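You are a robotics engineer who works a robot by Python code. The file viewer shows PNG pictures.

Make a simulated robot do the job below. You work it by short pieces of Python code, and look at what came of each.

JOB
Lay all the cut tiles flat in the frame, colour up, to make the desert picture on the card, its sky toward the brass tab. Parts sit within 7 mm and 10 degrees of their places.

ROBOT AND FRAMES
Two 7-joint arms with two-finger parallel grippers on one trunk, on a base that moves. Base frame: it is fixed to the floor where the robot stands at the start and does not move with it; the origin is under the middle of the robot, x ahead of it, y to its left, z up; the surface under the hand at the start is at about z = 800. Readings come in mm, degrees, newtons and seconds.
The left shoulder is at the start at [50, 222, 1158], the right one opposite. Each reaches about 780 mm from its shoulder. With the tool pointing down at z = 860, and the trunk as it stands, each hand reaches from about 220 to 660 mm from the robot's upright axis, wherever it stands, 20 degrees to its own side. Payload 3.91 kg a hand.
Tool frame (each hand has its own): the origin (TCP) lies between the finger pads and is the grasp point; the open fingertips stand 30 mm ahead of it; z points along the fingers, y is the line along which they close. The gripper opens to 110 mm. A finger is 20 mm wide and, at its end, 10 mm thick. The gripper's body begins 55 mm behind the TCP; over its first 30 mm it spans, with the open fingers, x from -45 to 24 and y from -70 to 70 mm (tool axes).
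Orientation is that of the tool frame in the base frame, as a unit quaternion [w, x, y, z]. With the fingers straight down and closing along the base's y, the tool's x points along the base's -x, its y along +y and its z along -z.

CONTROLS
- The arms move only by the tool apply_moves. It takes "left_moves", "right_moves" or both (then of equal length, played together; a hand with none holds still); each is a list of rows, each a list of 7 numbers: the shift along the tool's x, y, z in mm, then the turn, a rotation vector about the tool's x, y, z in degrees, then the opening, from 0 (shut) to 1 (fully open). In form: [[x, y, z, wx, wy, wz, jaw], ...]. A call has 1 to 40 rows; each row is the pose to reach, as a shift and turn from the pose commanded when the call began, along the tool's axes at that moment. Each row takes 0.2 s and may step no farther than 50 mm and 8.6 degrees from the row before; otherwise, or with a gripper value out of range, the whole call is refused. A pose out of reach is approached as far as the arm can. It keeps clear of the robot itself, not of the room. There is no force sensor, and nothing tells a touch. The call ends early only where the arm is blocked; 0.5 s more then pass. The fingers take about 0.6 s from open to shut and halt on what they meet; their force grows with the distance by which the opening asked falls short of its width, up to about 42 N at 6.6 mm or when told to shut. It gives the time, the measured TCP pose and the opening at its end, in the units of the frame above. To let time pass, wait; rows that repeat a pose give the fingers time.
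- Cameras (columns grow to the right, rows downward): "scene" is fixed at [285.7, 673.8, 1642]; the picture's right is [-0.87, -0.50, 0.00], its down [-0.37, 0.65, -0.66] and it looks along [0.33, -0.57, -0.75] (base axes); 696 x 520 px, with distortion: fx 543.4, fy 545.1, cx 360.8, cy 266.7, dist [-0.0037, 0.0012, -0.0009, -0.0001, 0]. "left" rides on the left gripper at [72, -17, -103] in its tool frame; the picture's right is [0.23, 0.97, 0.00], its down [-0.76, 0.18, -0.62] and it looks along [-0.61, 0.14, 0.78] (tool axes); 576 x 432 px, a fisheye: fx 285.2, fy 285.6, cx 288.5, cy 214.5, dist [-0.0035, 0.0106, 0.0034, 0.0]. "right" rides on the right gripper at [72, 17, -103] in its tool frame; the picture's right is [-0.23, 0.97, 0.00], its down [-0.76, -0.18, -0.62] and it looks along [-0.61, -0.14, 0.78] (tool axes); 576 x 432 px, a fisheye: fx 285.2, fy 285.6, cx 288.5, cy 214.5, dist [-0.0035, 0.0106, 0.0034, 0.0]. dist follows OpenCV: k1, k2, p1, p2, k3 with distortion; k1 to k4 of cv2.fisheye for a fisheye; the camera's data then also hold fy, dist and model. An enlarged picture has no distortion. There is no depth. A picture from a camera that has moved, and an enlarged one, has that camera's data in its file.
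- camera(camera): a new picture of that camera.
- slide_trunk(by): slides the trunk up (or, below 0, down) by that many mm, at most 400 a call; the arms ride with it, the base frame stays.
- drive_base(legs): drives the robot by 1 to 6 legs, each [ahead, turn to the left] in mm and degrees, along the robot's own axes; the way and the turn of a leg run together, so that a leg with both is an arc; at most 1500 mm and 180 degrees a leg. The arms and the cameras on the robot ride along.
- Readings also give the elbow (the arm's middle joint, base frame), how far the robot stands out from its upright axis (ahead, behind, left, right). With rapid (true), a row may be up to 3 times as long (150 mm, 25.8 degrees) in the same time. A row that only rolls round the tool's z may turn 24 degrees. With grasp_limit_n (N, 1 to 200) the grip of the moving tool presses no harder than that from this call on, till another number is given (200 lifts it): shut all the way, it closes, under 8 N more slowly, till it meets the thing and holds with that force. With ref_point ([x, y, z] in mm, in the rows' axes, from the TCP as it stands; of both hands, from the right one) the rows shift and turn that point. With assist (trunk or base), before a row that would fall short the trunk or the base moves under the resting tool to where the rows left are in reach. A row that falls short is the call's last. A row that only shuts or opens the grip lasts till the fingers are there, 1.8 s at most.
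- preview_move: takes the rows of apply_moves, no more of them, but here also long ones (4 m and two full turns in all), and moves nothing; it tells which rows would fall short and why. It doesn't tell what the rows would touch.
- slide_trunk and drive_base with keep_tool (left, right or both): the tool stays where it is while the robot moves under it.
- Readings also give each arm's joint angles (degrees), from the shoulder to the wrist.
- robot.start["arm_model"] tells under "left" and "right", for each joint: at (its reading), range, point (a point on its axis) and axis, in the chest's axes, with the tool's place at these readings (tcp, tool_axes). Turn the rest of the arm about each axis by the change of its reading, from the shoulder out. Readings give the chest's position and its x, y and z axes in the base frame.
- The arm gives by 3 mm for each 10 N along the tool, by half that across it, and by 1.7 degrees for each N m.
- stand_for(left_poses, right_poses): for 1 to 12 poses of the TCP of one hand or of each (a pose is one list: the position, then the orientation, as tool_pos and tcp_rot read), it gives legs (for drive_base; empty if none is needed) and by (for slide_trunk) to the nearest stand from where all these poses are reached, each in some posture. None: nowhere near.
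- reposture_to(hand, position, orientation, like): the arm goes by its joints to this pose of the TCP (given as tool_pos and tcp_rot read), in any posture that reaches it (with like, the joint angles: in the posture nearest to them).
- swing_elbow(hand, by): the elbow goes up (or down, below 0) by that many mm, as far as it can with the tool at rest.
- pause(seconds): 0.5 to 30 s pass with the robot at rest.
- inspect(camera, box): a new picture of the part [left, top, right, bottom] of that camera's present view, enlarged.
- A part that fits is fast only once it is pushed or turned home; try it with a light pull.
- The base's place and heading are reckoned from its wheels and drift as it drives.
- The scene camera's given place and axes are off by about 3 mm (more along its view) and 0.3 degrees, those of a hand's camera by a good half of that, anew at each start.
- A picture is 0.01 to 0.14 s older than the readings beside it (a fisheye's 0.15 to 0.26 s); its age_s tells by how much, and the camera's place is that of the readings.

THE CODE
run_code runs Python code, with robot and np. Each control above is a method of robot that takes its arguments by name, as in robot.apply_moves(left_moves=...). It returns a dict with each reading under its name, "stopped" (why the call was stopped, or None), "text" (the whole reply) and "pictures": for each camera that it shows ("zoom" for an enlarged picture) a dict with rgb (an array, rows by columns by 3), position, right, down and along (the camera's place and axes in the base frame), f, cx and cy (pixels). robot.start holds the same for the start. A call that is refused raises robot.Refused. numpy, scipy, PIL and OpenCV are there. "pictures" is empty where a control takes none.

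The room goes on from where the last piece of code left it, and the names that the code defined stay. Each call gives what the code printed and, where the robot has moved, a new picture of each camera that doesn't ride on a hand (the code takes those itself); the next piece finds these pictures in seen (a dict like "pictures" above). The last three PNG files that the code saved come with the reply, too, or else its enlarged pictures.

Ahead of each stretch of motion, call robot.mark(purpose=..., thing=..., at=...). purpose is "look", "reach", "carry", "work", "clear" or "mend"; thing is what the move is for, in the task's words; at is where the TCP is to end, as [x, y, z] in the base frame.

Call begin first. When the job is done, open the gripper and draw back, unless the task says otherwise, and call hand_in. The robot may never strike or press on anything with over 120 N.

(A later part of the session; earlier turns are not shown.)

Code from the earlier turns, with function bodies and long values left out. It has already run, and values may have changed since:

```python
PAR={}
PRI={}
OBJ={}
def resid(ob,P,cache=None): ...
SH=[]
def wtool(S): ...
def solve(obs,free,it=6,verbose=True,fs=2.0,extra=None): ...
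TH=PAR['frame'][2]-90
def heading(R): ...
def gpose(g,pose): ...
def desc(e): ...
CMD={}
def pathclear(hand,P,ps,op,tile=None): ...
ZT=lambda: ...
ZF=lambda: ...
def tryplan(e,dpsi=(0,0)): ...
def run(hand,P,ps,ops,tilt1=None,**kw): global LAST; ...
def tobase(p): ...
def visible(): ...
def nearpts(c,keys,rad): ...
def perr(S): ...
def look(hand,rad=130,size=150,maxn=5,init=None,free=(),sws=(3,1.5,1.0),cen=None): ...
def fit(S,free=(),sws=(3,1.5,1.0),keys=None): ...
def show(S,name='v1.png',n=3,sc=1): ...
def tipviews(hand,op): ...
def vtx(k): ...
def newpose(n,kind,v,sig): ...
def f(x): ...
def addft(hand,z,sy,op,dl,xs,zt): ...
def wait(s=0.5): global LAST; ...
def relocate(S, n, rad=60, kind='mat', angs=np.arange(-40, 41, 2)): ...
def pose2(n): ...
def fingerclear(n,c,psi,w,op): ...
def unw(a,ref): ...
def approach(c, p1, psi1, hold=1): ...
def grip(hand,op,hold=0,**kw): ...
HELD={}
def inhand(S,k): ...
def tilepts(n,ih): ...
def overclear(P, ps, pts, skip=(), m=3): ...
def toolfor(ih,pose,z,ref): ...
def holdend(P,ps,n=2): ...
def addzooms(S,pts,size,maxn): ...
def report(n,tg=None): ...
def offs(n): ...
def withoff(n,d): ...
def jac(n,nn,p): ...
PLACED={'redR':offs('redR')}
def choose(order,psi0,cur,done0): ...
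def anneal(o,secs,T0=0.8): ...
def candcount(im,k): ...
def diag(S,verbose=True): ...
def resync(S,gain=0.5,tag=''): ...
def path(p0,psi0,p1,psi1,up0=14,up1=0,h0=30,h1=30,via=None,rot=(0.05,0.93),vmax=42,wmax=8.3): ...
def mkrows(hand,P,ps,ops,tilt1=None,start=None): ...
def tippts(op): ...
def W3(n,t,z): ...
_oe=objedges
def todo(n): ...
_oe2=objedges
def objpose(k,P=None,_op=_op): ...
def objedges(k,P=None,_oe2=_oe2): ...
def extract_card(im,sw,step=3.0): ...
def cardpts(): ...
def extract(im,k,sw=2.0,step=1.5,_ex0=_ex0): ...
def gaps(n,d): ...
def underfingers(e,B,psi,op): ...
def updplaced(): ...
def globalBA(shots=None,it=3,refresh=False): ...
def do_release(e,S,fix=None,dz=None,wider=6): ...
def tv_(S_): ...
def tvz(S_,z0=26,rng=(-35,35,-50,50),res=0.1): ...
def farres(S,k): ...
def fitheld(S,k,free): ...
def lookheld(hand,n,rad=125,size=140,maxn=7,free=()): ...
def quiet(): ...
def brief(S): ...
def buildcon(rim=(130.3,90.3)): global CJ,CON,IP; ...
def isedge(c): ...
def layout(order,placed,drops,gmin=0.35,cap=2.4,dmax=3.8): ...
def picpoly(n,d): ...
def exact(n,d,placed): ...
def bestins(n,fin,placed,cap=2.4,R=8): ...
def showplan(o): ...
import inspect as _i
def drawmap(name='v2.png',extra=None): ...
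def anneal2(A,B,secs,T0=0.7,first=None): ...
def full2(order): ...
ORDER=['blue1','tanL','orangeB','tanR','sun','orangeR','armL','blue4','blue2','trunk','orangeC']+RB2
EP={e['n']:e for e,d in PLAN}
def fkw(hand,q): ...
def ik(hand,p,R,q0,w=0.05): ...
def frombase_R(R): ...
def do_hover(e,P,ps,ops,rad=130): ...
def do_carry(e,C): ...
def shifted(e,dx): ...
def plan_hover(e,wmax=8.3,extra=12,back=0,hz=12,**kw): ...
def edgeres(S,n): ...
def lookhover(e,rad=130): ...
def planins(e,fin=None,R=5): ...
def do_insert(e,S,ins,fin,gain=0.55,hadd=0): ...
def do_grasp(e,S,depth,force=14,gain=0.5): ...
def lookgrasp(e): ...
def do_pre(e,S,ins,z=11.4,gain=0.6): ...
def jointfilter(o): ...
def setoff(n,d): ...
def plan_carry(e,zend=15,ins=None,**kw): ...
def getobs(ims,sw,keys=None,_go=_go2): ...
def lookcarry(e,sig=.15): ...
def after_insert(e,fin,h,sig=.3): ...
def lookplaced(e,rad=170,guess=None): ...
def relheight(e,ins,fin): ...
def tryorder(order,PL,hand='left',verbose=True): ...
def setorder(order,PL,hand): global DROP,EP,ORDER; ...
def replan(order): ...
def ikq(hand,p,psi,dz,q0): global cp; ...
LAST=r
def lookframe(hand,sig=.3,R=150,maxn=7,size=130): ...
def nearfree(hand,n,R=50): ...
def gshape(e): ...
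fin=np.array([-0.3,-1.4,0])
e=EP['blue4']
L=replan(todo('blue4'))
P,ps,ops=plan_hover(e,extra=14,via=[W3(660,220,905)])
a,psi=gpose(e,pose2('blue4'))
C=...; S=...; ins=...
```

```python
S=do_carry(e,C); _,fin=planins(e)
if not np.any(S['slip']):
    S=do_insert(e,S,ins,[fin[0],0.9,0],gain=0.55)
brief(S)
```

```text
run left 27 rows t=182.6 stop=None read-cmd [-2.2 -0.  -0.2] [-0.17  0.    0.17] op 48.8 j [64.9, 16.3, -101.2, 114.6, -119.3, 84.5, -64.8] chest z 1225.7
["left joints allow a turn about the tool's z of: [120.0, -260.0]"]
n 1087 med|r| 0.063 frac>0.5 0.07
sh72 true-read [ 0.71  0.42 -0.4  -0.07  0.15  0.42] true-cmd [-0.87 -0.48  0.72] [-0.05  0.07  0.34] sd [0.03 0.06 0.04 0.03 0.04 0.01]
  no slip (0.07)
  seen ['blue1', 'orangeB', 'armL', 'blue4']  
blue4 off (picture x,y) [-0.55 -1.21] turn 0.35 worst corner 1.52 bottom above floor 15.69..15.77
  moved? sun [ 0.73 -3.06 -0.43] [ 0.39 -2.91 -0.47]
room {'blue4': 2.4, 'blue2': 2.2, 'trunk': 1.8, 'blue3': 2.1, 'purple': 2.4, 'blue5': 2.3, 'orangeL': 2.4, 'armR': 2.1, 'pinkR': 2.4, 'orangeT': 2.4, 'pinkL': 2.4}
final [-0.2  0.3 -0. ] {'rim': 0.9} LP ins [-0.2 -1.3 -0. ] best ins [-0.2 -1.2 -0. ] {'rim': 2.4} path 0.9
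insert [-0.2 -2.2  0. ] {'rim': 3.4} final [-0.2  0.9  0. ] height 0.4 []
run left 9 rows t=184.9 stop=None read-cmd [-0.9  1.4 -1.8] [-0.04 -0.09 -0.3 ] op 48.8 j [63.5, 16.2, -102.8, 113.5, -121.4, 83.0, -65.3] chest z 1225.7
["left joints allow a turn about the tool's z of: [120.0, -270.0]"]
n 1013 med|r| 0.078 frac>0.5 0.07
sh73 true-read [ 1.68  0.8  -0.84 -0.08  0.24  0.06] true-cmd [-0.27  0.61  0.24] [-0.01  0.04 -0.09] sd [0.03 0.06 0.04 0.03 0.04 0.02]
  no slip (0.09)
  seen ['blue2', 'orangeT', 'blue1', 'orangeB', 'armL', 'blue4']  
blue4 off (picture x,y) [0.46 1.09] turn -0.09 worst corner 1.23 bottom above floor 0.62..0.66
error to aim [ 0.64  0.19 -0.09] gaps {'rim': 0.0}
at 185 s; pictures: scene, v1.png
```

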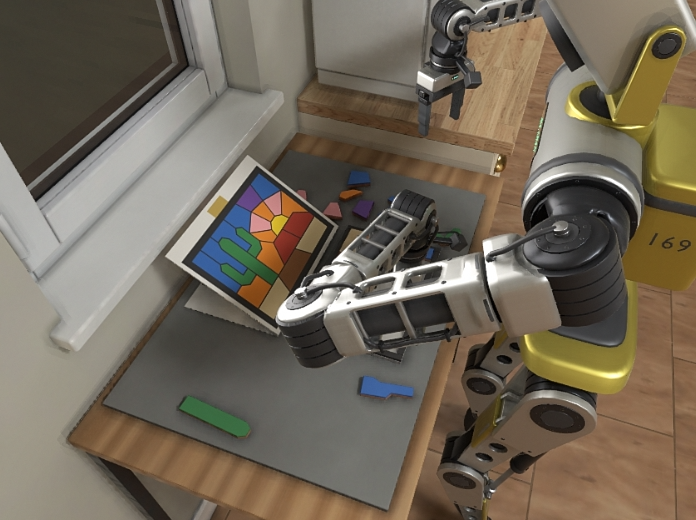

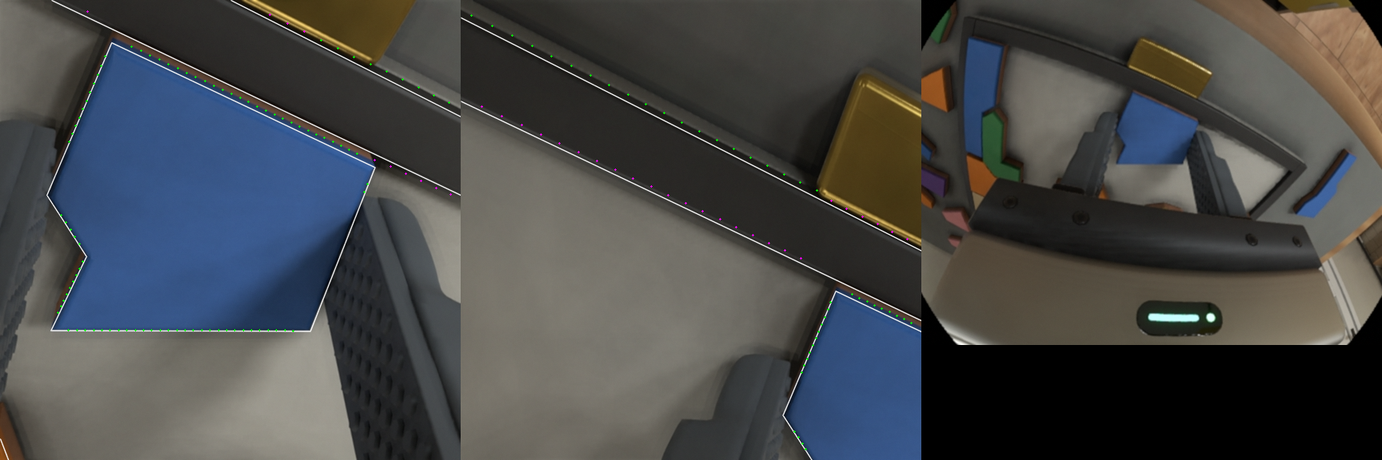

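```python
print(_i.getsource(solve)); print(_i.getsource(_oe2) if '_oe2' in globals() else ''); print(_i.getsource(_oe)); print({k:np.round(PAR[k],2) for k in PAR if not k.startswith('sh') and k not in OBJ}); print(PAR['frame'],PRI.get('frame'))
for S_ in SH[26:]:
    if 'ob' not in S_: continue
    d={}
    for o in S_['ob']:
        if o['k']=='frame':
            r_=resid(o,PAR)
            for i in np.unique(o['e']):
                for nr in(0,1):
                    m=(o['e']==i)&(o['near']==nr)
                    if m.any(): d.setdefault((int(i),nr),[]).extend(r_[m])
    print(S_['key'],round(heading(wtool(S_)[1])-TH),{'%d%s'%(k[0],'n' if k[1] else ''):(round(float(np.median(v)),2),len(v)) for k,v in sorted(d.items()) if len(v)>8})
```

```text
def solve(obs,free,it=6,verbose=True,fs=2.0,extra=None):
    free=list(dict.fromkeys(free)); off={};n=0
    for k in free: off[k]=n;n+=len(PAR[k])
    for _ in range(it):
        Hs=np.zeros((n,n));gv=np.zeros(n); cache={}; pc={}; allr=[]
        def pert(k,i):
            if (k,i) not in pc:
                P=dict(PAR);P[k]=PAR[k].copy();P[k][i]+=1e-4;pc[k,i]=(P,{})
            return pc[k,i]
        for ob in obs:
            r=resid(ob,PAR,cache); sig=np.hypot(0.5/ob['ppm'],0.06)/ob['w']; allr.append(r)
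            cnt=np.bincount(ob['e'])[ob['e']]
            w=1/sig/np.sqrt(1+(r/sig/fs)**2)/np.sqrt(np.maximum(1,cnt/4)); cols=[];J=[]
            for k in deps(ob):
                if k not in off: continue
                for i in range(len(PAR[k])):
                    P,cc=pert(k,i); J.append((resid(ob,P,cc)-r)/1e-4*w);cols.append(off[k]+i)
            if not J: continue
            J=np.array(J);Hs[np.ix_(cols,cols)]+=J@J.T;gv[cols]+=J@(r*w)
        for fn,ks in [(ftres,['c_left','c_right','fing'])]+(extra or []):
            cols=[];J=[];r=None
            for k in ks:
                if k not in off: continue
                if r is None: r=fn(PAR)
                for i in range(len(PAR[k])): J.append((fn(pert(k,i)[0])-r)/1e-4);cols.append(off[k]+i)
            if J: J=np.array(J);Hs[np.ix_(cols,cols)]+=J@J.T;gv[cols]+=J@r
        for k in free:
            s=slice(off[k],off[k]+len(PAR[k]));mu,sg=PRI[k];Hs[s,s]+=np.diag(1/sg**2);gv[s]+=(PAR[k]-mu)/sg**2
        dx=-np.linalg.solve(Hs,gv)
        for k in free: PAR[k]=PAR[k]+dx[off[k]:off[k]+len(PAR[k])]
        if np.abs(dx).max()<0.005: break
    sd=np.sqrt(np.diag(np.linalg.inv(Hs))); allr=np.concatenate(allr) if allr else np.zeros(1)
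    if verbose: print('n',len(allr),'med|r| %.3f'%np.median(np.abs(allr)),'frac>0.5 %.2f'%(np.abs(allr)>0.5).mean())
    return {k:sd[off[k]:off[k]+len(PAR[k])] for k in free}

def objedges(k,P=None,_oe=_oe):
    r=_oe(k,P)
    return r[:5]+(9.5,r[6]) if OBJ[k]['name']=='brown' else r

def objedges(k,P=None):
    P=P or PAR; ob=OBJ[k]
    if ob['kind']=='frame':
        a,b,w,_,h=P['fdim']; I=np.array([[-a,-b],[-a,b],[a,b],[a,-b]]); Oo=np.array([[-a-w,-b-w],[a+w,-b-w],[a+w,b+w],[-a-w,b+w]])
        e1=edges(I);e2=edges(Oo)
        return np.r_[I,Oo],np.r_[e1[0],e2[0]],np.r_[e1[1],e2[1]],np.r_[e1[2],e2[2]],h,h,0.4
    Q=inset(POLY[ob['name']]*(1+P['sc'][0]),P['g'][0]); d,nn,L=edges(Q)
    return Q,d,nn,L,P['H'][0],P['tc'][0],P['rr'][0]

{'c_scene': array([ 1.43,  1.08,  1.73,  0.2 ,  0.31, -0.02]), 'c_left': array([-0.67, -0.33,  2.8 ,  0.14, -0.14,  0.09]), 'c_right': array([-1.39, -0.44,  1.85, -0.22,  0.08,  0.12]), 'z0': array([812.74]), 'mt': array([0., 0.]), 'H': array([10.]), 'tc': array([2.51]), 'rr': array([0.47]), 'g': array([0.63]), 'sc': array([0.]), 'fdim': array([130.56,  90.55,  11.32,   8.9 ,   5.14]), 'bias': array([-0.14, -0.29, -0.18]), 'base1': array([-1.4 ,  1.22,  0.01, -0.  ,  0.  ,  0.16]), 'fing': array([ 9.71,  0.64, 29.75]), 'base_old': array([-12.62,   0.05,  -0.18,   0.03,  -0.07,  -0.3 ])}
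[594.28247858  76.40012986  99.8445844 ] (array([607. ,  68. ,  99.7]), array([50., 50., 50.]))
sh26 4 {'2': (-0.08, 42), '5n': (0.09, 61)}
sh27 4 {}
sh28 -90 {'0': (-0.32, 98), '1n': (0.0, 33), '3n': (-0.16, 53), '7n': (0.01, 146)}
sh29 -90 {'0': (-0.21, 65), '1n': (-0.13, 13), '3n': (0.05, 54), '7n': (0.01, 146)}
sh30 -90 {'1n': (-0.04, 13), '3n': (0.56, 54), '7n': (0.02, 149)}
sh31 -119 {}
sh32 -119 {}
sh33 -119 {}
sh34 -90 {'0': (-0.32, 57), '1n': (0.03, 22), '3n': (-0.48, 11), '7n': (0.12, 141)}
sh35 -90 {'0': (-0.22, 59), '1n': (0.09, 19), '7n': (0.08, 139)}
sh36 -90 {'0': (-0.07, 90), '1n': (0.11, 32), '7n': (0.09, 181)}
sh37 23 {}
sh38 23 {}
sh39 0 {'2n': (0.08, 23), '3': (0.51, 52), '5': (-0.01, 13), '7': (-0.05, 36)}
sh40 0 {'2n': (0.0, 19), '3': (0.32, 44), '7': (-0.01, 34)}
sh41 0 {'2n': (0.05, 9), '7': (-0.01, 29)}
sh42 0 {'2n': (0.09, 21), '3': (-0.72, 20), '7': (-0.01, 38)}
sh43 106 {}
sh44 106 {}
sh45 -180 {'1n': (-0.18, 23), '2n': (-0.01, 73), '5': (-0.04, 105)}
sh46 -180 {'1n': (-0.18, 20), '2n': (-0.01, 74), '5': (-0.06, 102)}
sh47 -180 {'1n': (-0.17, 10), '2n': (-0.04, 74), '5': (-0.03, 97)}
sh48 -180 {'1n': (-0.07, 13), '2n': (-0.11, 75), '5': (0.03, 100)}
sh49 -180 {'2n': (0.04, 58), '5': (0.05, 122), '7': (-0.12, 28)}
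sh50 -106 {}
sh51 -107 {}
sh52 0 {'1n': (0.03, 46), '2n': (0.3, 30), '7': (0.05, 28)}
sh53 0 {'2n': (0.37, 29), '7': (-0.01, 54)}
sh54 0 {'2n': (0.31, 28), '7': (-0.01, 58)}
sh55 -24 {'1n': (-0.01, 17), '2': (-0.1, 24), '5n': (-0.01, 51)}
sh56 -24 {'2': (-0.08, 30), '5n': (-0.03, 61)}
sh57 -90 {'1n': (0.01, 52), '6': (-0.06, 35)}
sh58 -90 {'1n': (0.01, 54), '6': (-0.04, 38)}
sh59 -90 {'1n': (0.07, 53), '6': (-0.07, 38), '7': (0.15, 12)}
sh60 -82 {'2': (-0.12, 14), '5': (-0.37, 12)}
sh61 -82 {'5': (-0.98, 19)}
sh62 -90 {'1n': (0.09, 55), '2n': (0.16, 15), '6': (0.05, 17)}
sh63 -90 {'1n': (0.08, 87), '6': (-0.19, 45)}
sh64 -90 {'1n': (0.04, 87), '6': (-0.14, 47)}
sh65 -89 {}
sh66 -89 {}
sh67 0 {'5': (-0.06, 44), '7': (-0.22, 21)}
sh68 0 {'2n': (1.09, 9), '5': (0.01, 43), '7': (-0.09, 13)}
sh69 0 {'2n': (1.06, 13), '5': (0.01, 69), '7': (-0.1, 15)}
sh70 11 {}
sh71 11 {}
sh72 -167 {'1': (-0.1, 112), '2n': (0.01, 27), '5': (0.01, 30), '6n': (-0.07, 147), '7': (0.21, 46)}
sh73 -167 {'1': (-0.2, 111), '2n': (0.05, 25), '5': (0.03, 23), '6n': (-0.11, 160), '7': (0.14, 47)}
at 185 s; pictures: none, as the robot has not moved
```

```python
S=do_release(e,S,fix=[-0.2,0.95,0],dz=-0.2); brief(S)
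e=EP['blue2']; print(desc(e),gshape(e)); L=replan(todo('blue2')); print(L['blue2'],bestins('blue2',L['blue2'][0],PLACED,R=5))
P,ps,ops=plan_hover(e,extra=14,h0=20,h1=20)
```

```text
run left 5 rows t=186.2 stop=None read-cmd [-1.   0.9 -1.9] [-0.16 -0.03 -0.24] op 55.6 j [63.5, 16.2, -102.8, 113.3, -121.3, 83.0, -65.3] chest z 1225.7
["left joints allow a turn about the tool's z of: [120.0, -270.0]"]
n 1158 med|r| 0.068 frac>0.5 0.08
sh74 true-read [ 1.53  0.67 -0.78 -0.1   0.29  0.08] true-cmd [-0.49  0.04  0.09] [-0.03  0.12 -0.03] sd [0.03 0.05 0.03 0.02 0.03 0.01]
  seen ['blue2', 'orangeT', 'blue1', 'orangeB', 'armL', 'blue4']  
blue4 off (picture x,y) [-0.57  1.  ] turn -0.05 worst corner 1.17 bottom above floor -0.01..-0.00
gaps {'rim': 0.2} match 1.00
blue2 a0 f1 par w27 off-2 psi -171>-0 j -83>101 D235 cl {} near {} nb ['armL', 'blue1', 'trunk'] [[4.4, -13.4], [12.4, -3.4], [48.0, -3.4], [48.0, 13.4], [-9.5, 13.4], [-21.5, 20.4], [-38.7, 20.4], [-38.7, -13.4]]
room {'blue2': 2.2, 'trunk': 1.8, 'blue3': 2.0, 'purple': 2.4, 'blue5': 2.4, 'orangeL': 2.4, 'armR': 1.9, 'pinkR': 2.4, 'orangeT': 2.4, 'pinkL': 2.4}
(array([-2.05681001, -1.0654358 , -0.        ]), array([-0.26018724, -1.0654358 , -0.        ]), np.float64(2.1954358012174278)) (array([-0.23701305, -1.044975  , -0.0073392 ]), 2.2187761670273782, 0.40566540694080266)
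blue2 9 rows {'card': 174.9, 'sill': 336.2, 'wall': 372.1, 'counter': 386.8} (17.7, 'blue2') every row is in reach
at 186 s; pictures: scene, v1.png
```

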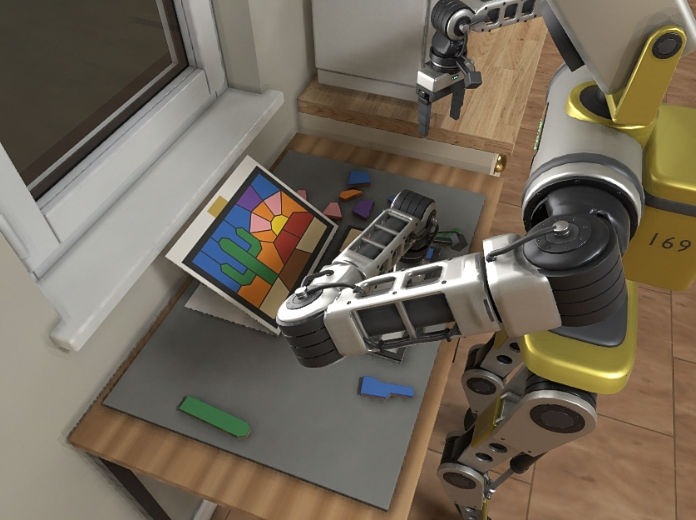

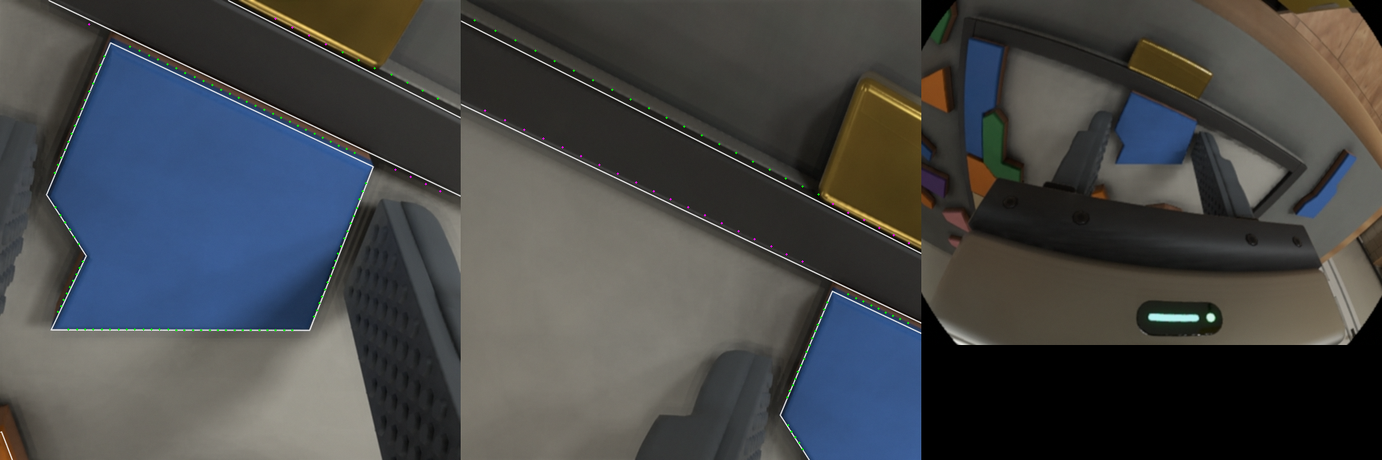

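```python
e=shifted(EP['blue2'],2.5); EP['blue2']=e; P,ps,ops=plan_hover(e,extra=14,up0=15,h0=20,h1=20); print((P[:3]-CMD['left']['p']).round(1))
assert e['hok']; S=do_hover(e,P,ps,ops); print(S['ok'],LAST['left_opening'])
if S['ok']:
    S=do_grasp(e,S,3.9); ins=np.array([1.2,-1.0,0]); print(exact('blue2',ins,PLACED)); C=plan_carry(e,ins=ins,h0=22)
brief(S)
```

```text
blue2 9 rows {'card': 175.0, 'sill': 336.2, 'wall': 372.1, 'counter': 386.8} (17.9, 'blue2') every row is in reach
[[  0.    0.   13. ]
 [ -7.9  25.2  24.6]
 [-19.6  62.7  26.6]]
run left 9 rows t=188.2 stop=None read-cmd [ 1.   1.  -0.5] [-0.34 -0.06 -0.18] op 40.0 j [68.4, 59.2, -112.3, 135.9, -128.8, 71.4, -85.5] chest z 1224.7
["left joints allow a turn about the tool's z of: [100.0, -270.0]"]
n 538 med|r| 0.053 frac>0.5 0.02
sh75 true-read [-0.76 -0.15 -0.64 -0.11  0.06  0.1 ] true-cmd [ 0.15  0.74 -0.11] [-0.37  0.02  0.11] sd [0.12 0.1  0.15 0.08 0.09 0.05]
  seen ['blue2', 'sun'] POOR {'sun': 0.0}
tile change [-0.18 -0.07  0.03] match 1.00
False 40.0
at 189 s; pictures: scene, v1.png
```

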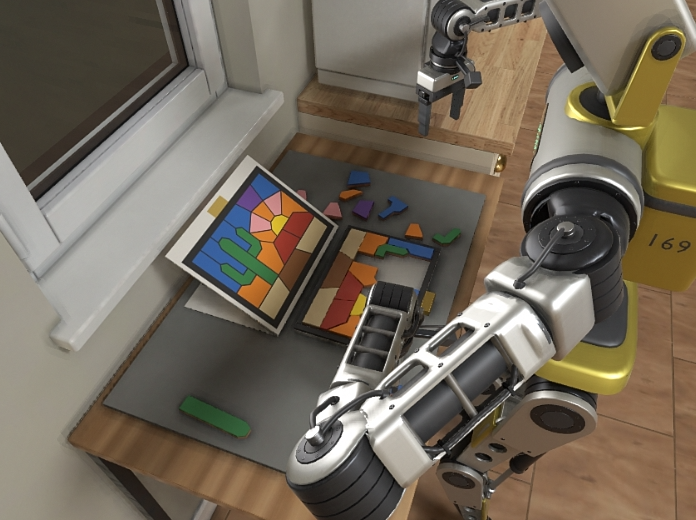

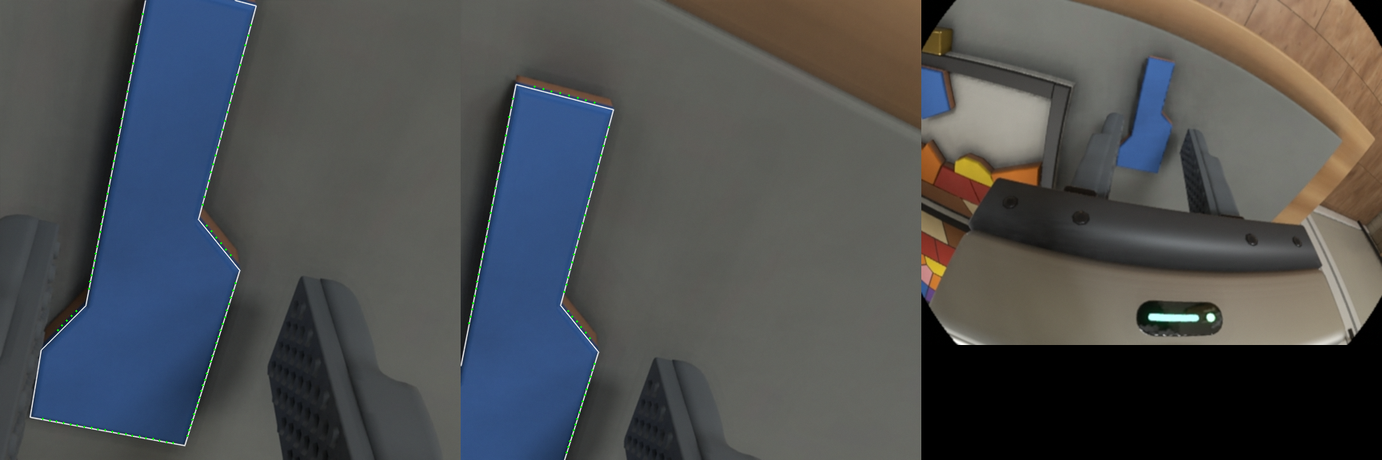

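```python
S=do_grasp(e,S,3.9); ins=np.array([1.2,-1.0,0]); print(exact('blue2',ins,PLACED)); C=plan_carry(e,ins=ins,h0=22)
if C['ok'] and S['diag'].get('blue2',1)>0.8 and abs(LAST['left_opening']-e['w'])<2 and 3.0<40-HELD['left'][0][2]<5.5:
    S=do_carry(e,C); _,fin=planins(e); print(exact('blue2',ins,PLACED))
brief(S)
```

```text
finger room {} move [ -0.3  -0.4 -15.8] -0.0
run left 7 rows t=191.3 stop=None read-cmd [ 1.5 -0.3 -0.4] [ 0.09  0.13 -0.32] op 26.2 j [66.3, 57.5, -113.0, 133.4, -130.8, 70.4, -85.0] chest z 1224.7
["left joints allow a turn about the tool's z of: [100.0, -310.0]"]
n 178 med|r| 0.027 frac>0.5 0.07
sh76 true-read [ 0.36  0.72 -0.08 -0.14 -0.06 -0.02] true-cmd [-0.5  -0.05 -0.17] [-0.02  0.15 -0.04] sd [0.19 0.12 0.16 0.08 0.1  0.09]
  seen ['blue2']  
depth 4.1 opening 26.2 width 26.6 tile moved [-0.05  0.22 -0.11] match 1.00
{'rim': 2.1799999999999926, 'blue1': 3.662281539713985, 'armL': 2.264844603428273}
blue2 26 rows {'card': 126.7, 'sill': 268.1, 'wall': 305.1, 'counter': 298.1} (11.3, 'rim') every row is in reach tilt [-0.   -0.15  0.  ] ins [ 1.2 -1.   0. ]
run left 26 rows t=196.9 stop=None read-cmd [ 0.  -0.9 -3. ] [ 0.11  0.16 -0.11] op 26.1 j [49.9, -1.0, -85.6, 94.8, -129.9, 97.3, 91.3] chest z 1227.7
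["left joints allow a turn about the tool's z of: [280.0, -100.0]"]
n 1472 med|r| 0.051 frac>0.5 0.03
sh77 true-read [ 0.4  -0.22 -0.76  0.06 -0.04  0.01] true-cmd [ 0.07 -0.94 -1.88] [ 0.17  0.11 -0.05] sd [0.03 0.03 0.02 0.01 0.02 0.01]
  no slip (0.03)
  seen ['purple', 'blue3', 'orangeT', 'redR', 'redL', 'blue1', 'tanL', 'orangeB', 'armL', 'orangeC', 'sun', 'orangeR', 'blue4', 'blue2'] POOR {'redR': 0.39, 'redL': 0.63}
blue2 off (picture x,y) [ 0.39 -0.86] turn -0.05 worst corner 0.97 bottom above floor 13.05..13.24
room {'blue2': 2.3, 'trunk': 1.9, 'blue3': 2.0, 'purple': 2.4, 'blue5': 2.4, 'orangeL': 2.4, 'armR': 2.0, 'pinkR': 2.4, 'orangeT': 2.4, 'pinkL': 2.4}
final [-2.1 -1.1 -0. ] {'rim': 2.3, 'blue1': 0.4, 'armL': 1.3} LP ins [-0.2 -1.1 -0. ] best ins [-0.2 -1.1  0. ] {'rim': 2.3, 'blue1': 2.3, 'armL': 2.3} path 0.4
{'rim': 2.1799999999999926, 'blue1': 3.6839658491640472, 'armL': 2.3882127777470377}
at 197 s; pictures: scene, v1.png
```

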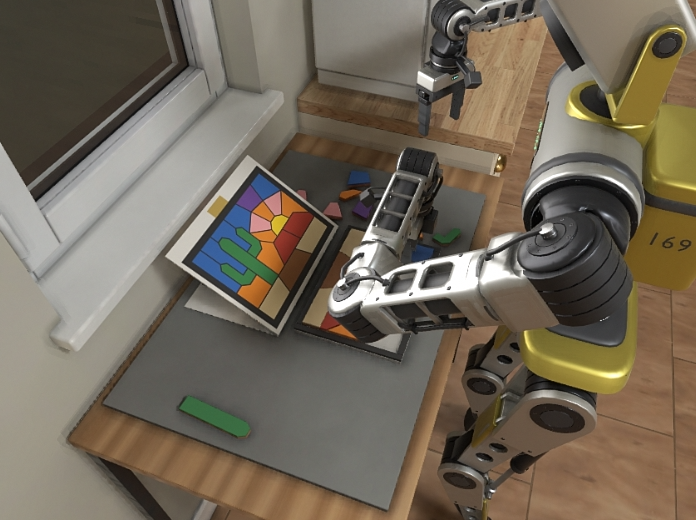

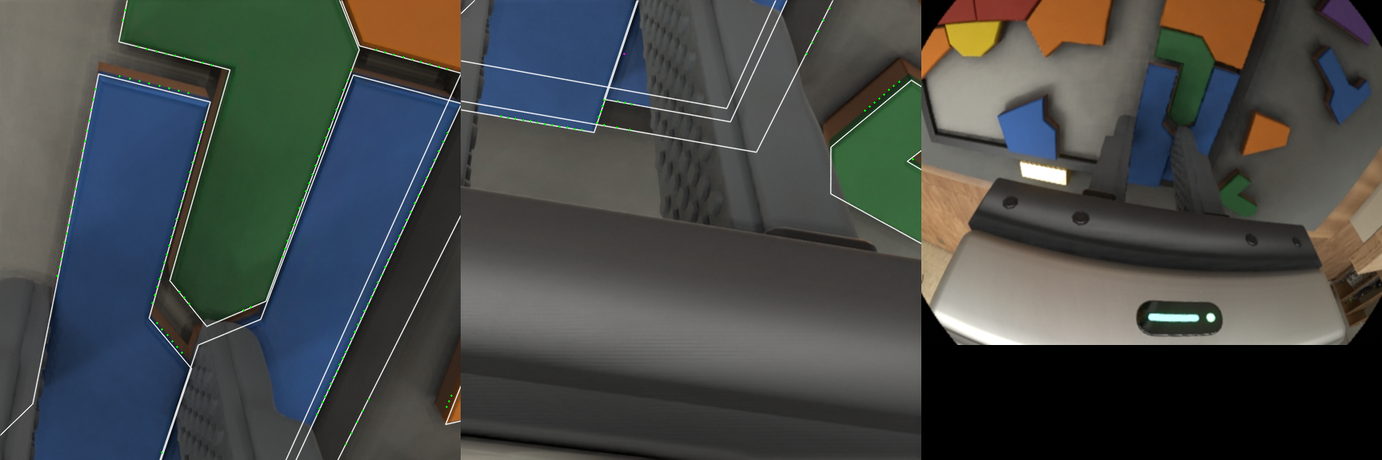

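```python
ins=np.array([1.0,-0.3,0]); fin=np.array([-2.2,-0.5,0]); print(exact('blue2',ins,PLACED),exact('blue2',fin,PLACED))
S=do_insert(e,S,ins,fin,gain=0.55); brief(S)
```

```text
{'rim': 1.4799999999999898, 'blue1': 3.4828838146680132, 'armL': 3.088212777747038} {'rim': 1.6799999999999926, 'blue1': 0.283196860387157, 'armL': 1.1971473568304154}
insert [ 1.  -0.3  0. ] {'rim': 1.5, 'blue1': 3.5, 'armL': 3.1} final [-2.2 -0.5  0. ] height 6.0 ['armL', 'blue1']
run left 9 rows t=199.3 stop=None read-cmd [-1.2  1.2 -0.4] [ 0.11  0.16 -0.11] op 26.1 j [49.4, -1.3, -86.2, 93.8, -130.6, 96.3, 91.1] chest z 1227.7
["left joints allow a turn about the tool's z of: [280.0, -100.0]"]
n 1217 med|r| 0.050 frac>0.5 0.02
sh78 true-read [ 1.06  0.56 -0.54  0.06 -0.   -0.01] true-cmd [-0.94  0.69 -0.42] [ 0.19  0.09 -0.04] sd [0.03 0.03 0.02 0.01 0.02 0.01]
  no slip (0.04)
  seen ['blue3', 'orangeT', 'redR', 'redL', 'blue1', 'orangeB', 'armL', 'orangeC', 'sun', 'blue4', 'blue2'] POOR {'redR': 0.46, 'redL': 0.63}
blue2 off (picture x,y) [-1.23  0.34] turn -0.04 worst corner 1.31 bottom above floor 5.50..5.67
error to aim [ 0.97  0.84 -0.04] gaps {'rim': 0.8, 'blue1': 1.4, 'armL': 2.2}
at 199 s; pictures: scene, v1.png
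```

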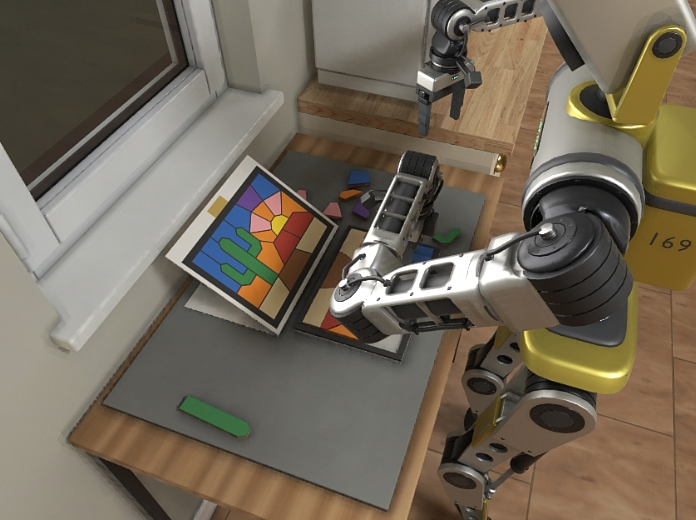

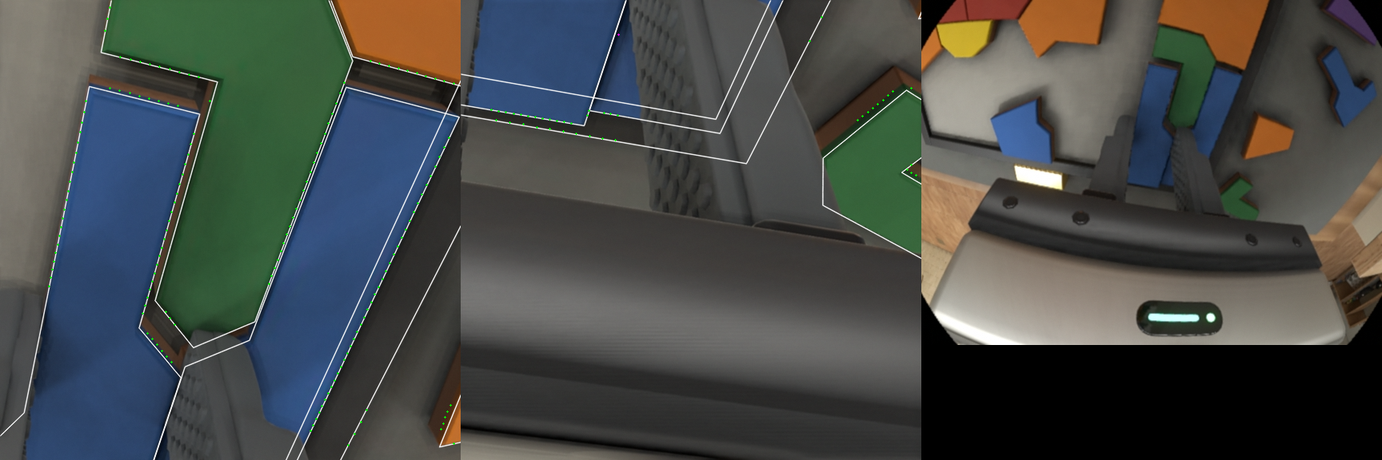

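```python
S=do_release(e,S,fix=[-2.1,-0.6,0],dz=0.3); brief(S); print({k:v.round(2) for k,v in PLACED.items()})
e=EP['trunk']; print(desc(e),gshape(e)); L=replan(todo('trunk')); print(L['trunk'],bestins('trunk',L['trunk'][0],PLACED,R=5))
P,ps,ops=plan_hover(e,extra=14,up0=14,via=[W3(600,180,905)])
```

```text
run left 5 rows t=200.6 stop=None read-cmd [-1.4 -1.1 -1.6] [-0.13 -0.14 -0.2 ] op 32.1 j [49.4, -1.2, -86.2, 93.7, -130.7, 96.0, 90.9] chest z 1227.7
["left joints allow a turn about the tool's z of: [280.0, -100.0]"]
n 1675 med|r| 0.054 frac>0.5 0.03
sh79 true-read [ 1.02  0.82 -0.36 -0.01 -0.08 -0.03] true-cmd [ 0.6   0.26 -0.05] [-0.25 -0.17 -0.02] sd [0.03 0.03 0.02 0.01 0.02 0.01]
  seen ['purple', 'blue3', 'orangeT', 'redR', 'redL', 'blue1', 'tanL', 'orangeB', 'armL', 'orangeC', 'sun', 'blue4', 'blue2'] POOR {'redR': 0.38, 'redL': 0.66}
blue2 off (picture x,y) [-1.98 -1.24] turn -0.22 worst corner 2.52 bottom above floor -0.01..-0.00
gaps {'rim': 2.4, 'blue1': 0.6, 'armL': 1.2} match 0.80
{'redR': array([-0.3 , -2.3 , -0.05]), 'brown': array([-0.24, -0.66,  0.31]), 'redL': array([ 0.31, -1.66, -0.44]), 'blue1': array([-1.34,  0.81, -0.01]), 'tanL': array([-0.02, -0.94, -0.29]), 'orangeB': array([-1.05, -1.95, -0.09]), 'tanR': array([-1.2 , -1.15,  0.04]), 'armL': array([-2.2 , -2.26,  0.45]), 'orangeC': array([ 0.2 , -1.21,  0.32]), 'sun': array([ 0.39, -2.91, -0.47]), 'orangeR': array([-0.22, -1.08, -0.27]), 'blue4': array([-0.57,  1.  , -0.05]), 'blue2': array([-1.98, -1.24, -0.22])}
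trunk a0 f-1 par w27 off0 psi -5>0 j 18>92 D475 cl {} near {} nb ['armL', 'armR', 'blue2', 'orangeC'] [[60.9, 13.4], [-52.3, 13.4], [-63.8, 6.6], [-63.8, -6.6], [-52.3, -13.4], [60.9, -13.4]]
room {'trunk': 1.8, 'blue3': 1.9, 'purple': 2.4, 'blue5': 2.4, 'orangeL': 2.4, 'armR': 2.0, 'pinkR': 2.4, 'orangeT': 2.4, 'pinkL': 2.4}
(array([-1.99952281, -1.43448909,  0.13629154]), array([-0.51404191, -0.31173171,  0.13629154]), np.float64(1.835480900084038)) (array([-0.50839208, -0.28647852,  0.12402801]), 1.8315967587349173, 0.35377141929553896)
trunk 16 rows {'card': 75.2, 'sill': 67.2, 'wall': 104.2, 'counter': 295.4} (12.0, 'trunk') every row is in reach
at 201 s; pictures: scene, v1.png
```

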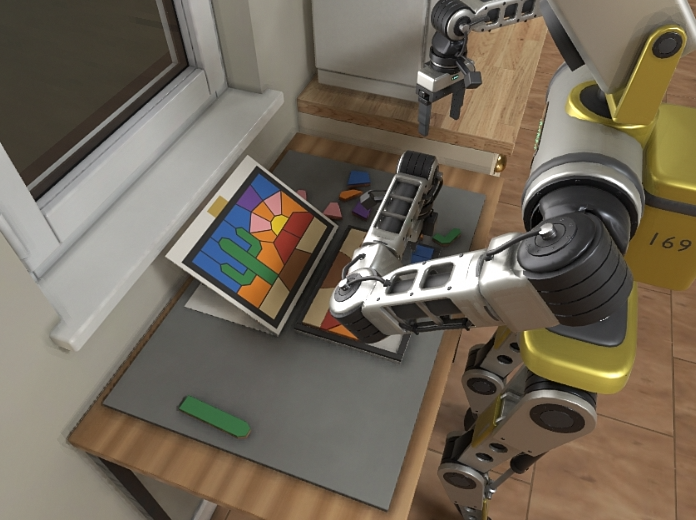

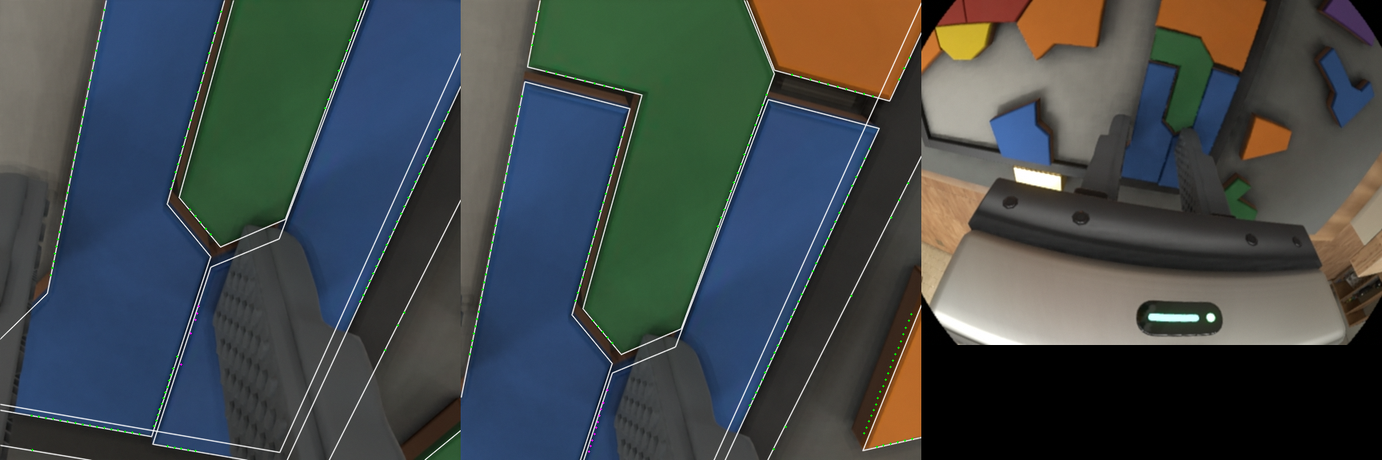

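```python
assert e['hok']; S=do_hover(e,P,ps,ops); print(S['ok'],LAST['left_opening'])
if S['ok']:
    S=do_grasp(e,S,4.0,force=16); C=plan_carry(e,via=[W3(630,200,895),W3(590,0,895)])
brief(S)
```

```text
run left 16 rows t=204.0 stop=None read-cmd [ 2.2 -0.4  0. ] [-0.34 -0.24 -0.34] op 40.3 j [56.2, 50.1, -70.3, 76.7, -108.7, 78.1, 19.4] chest z 1227.7
["left joints allow a turn about the tool's z of: [190.0, -150.0]"]
n 228 med|r| 0.026 frac>0.5 0.00
sh80 true-read [ 0.27  0.24 -1.21 -0.01 -0.01  0.  ] true-cmd [ 1.93 -0.04  0.07] [-0.31 -0.08 -0.17] sd [0.83 0.84 0.15 0.15 0.12 0.15]
  seen ['trunk']  
tile change [-0.12 -0.11 -0.04] match 1.00
True 40.3
finger room {} move [ -1.1  -0.1 -16. ] 0.0
run left 7 rows t=206.7 stop=None read-cmd [ 0.8 -0.3  0.3] [ 0.22  0.13 -0.3 ] op 26.5 j [55.1, 49.0, -71.0, 75.2, -109.8, 76.6, 19.4] chest z 1227.7
["left joints allow a turn about the tool's z of: [190.0, -180.0]"]
n 102 med|r| 0.019 frac>0.5 0.00
sh81 true-read [ 0.05  0.18 -0.95 -0.01  0.09  0.  ] true-cmd [ 0.31 -0.69  0.55] [ 0.16  0.21 -0.1 ] sd [1.34 1.34 0.2  0.15 0.12 0.15]
  seen ['trunk']  
depth 3.4 opening 26.5 width 26.6 tile moved [-0.19 -0.74 -0.06] match 1.00
room {'trunk': 1.8, 'blue3': 1.9, 'purple': 2.4, 'blue5': 2.4, 'orangeL': 2.4, 'armR': 2.0, 'pinkR': 2.4, 'orangeT': 2.4, 'pinkL': 2.4}
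trunk 15 rows {'card': 38.0, 'sill': 67.2, 'wall': 104.2, 'counter': 324.2} (4.8, 'blue2') every row is in reach tilt [0.14 0.23 0.  ] ins [-0.5 -0.3  0.1]
at 207 s; pictures: scene, v1.png
```

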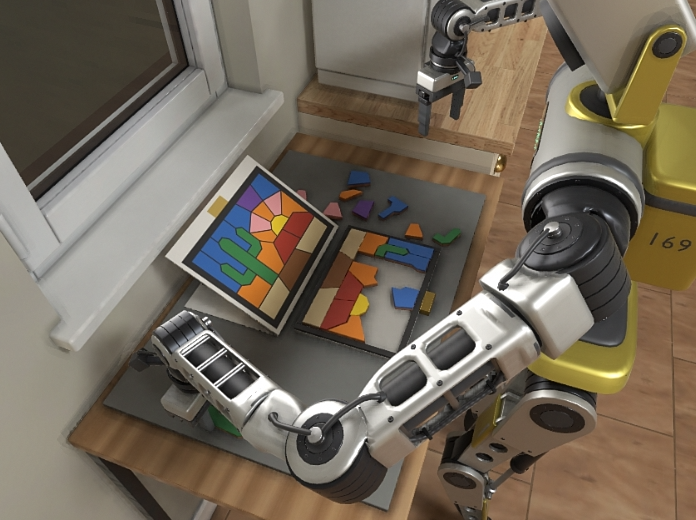

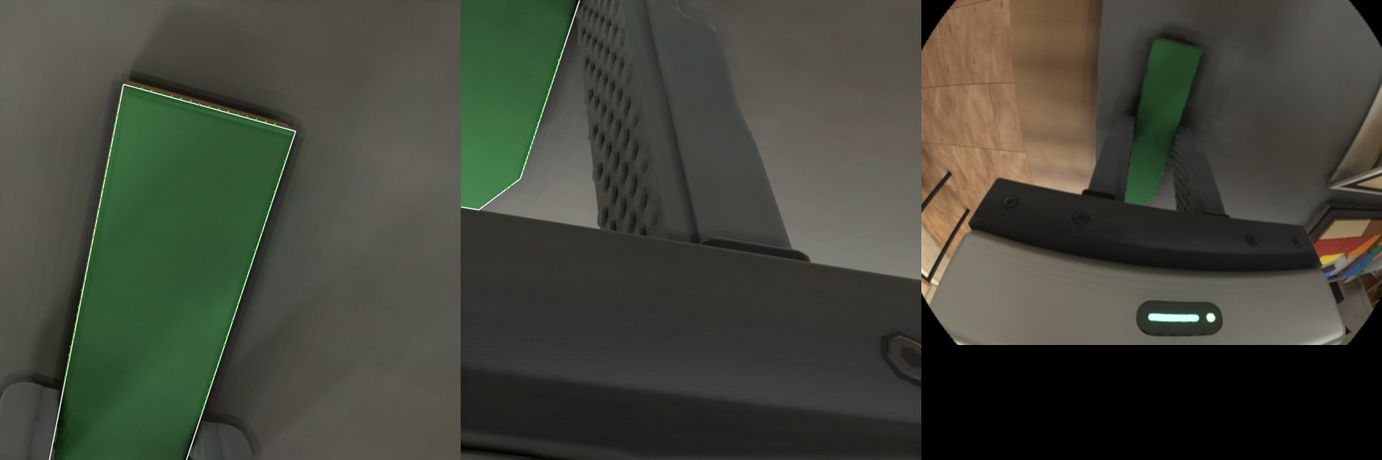

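```python
C=plan_carry(e,zend=16,via=[W3(630,200,895),W3(590,0,895)]); S=do_carry(e,C); show(S,sc=0.6); ins,fin=planins(e); print({k:v.round(2) for k,v in PLACED.items()})
```

```text
room {'trunk': 1.8, 'blue3': 1.9, 'purple': 2.4, 'blue5': 2.4, 'orangeL': 2.4, 'armR': 2.0, 'pinkR': 2.4, 'orangeT': 2.4, 'pinkL': 2.4}
trunk 15 rows {'card': 38.1, 'sill': 67.2, 'wall': 104.2, 'counter': 324.3} (5.8, 'blue2') every row is in reach tilt [0.14 0.23 0.  ] ins [-0.5 -0.3  0.1]
run left 15 rows t=209.9 stop=None read-cmd [-1.7  0.3 -2.3] [ 0.   -0.56 -0.36] op 26.0 j [52.7, 3.9, -83.1, 94.1, -127.4, 95.6, 85.6] chest z 1226.1
["left joints allow a turn about the tool's z of: [270.0, -110.0]"]
n 1806 med|r| 0.070 frac>0.5 0.04
sh82 true-read [ 1.32  0.71 -0.91  0.06 -0.    0.06] true-cmd [-1.04 -0.41 -0.57] [-0.06 -0.46 -0.23] sd [0.03 0.03 0.02 0.01 0.02 0.01]
  no slip (0.20)
  seen ['pinkL', 'purple', 'blue3', 'orangeT', 'redR', 'brown', 'redL', 'blue1', 'tanL', 'orangeB', 'tanR', 'armL', 'orangeC', 'sun', 'orangeR', 'trunk'] POOR {'redR': 0.67}
trunk off (picture x,y) [-0.82  0.53] turn -0.11 worst corner 1.09 bottom above floor 14.91..15.92
  moved? brown [-0.24 -0.66  0.31] [-0.41 -0.01 -0.04]
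room {'trunk': 1.7, 'blue3': 1.6, 'purple': 2.4, 'blue5': 2.4, 'orangeL': 2.4, 'armR': 1.9, 'pinkR': 2.4, 'orangeT': 2.4, 'pinkL': 2.4}
final [-1.9 -0.9 -0. ] {'rim': 20.1, 'brown': 0.7, 'tanL': 1.4, 'orangeB': 0.4, 'armL': 1.3, 'orangeC': 3.2, 'blue2': 1.1} LP ins [-0.4  0.5 -0. ] best ins [-0.4  0.5 -0.1] {'rim': 18.6, 'brown': 1.7, 'tanL': 2.8, 'orangeB': 1.7, 'armL': 2.8, 'orangeC': 1.7, 'blue2': 1.7} path 0.4
{'redR': array([-0.3 , -2.3 , -0.05]), 'brown': array([-0.41, -0.01, -0.04]), 'redL': array([ 0.07, -1.64, -0.48]), 'blue1': array([-1.38,  0.81,  0.02]), 'tanL': array([ 0.02, -0.95, -0.09]), 'orangeB': array([-1.02, -1.92,  0.01]), 'tanR': array([-1.2 , -1.15,  0.04]), 'armL': array([-2.15, -2.36,  0.42]), 'orangeC': array([ 0.14, -1.14,  0.23]), 'sun': array([ 0.39, -2.91, -0.47]), 'orangeR': array([-0.22, -1.08, -0.27]), 'blue4': array([-0.57,  1.  , -0.05]), 'blue2': array([-1.98, -1.24, -0.22])}
at 210 s; pictures: scene, v1.png
```

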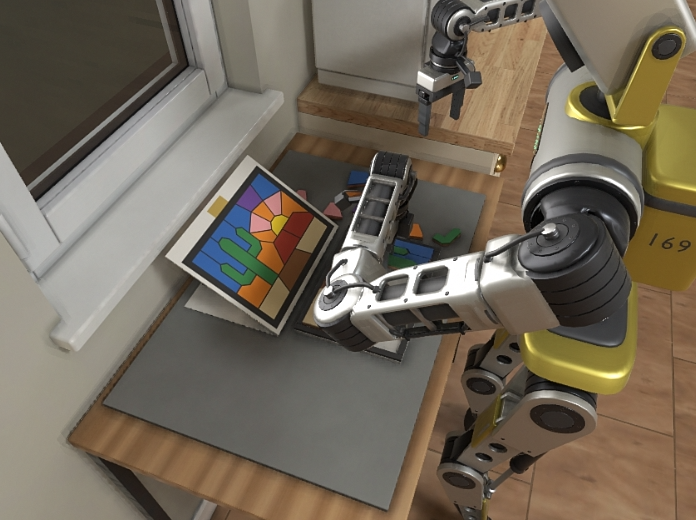

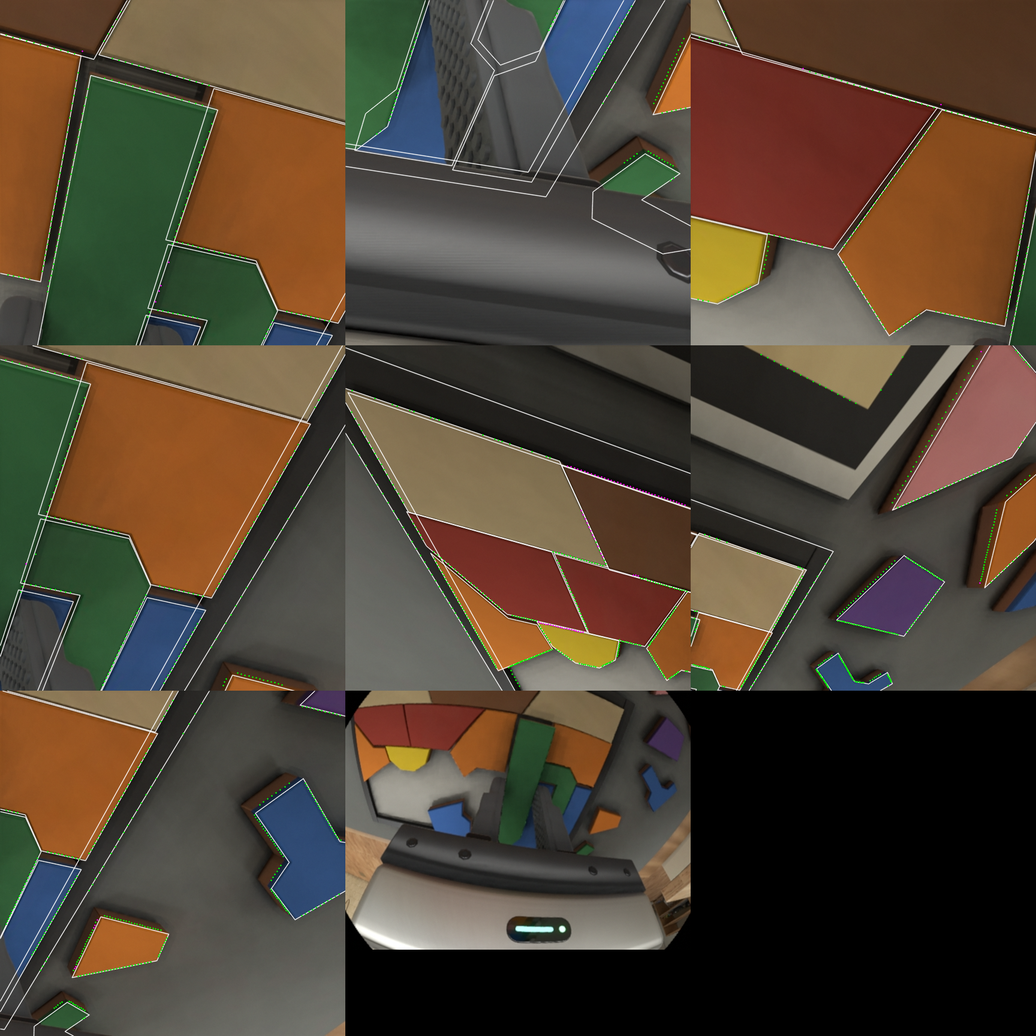

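```python
S=do_pre(e,S,ins,z=11.8); brief(S)
```

```text
run left 5 rows t=211.5 stop=None read-cmd [-1.8  0.4 -0.8] [0.17 0.15 0.01] op 26.0 j [52.4, 3.7, -83.3, 93.1, -127.0, 95.3, 85.0] chest z 1226.1
["left joints allow a turn about the tool's z of: [270.0, -110.0]"]
n 1560 med|r| 0.065 frac>0.5 0.01
sh83 true-read [1.85 0.17 0.98 0.08 0.05 0.09] true-cmd [ 0.01 -0.2   0.53] [0.1  0.25 0.01] sd [0.03 0.04 0.02 0.01 0.02 0.01]
  no slip (0.21)
  seen ['pinkL', 'purple', 'blue3', 'orangeT', 'redR', 'brown', 'redL', 'blue1', 'tanL', 'orangeB', 'tanR', 'armL', 'orangeC', 'sun', 'orangeR', 'trunk'] POOR {'redR': 0.67, 'brown': 0.08, 'tanL': 0.59, 'tanR': 0.6}
trunk off (picture x,y) [-0.51  0.7 ] turn -0.12 worst corner 0.97 bottom above floor 12.06..12.61
error to ins [-0.11  0.17  0.01] {'rim': 18.5, 'brown': 1.9, 'tanL': 2.9, 'orangeB': 1.7, 'armL': 2.6, 'orangeC': 1.8, 'blue2': 1.6}
at 212 s; pictures: scene, v1.png
```

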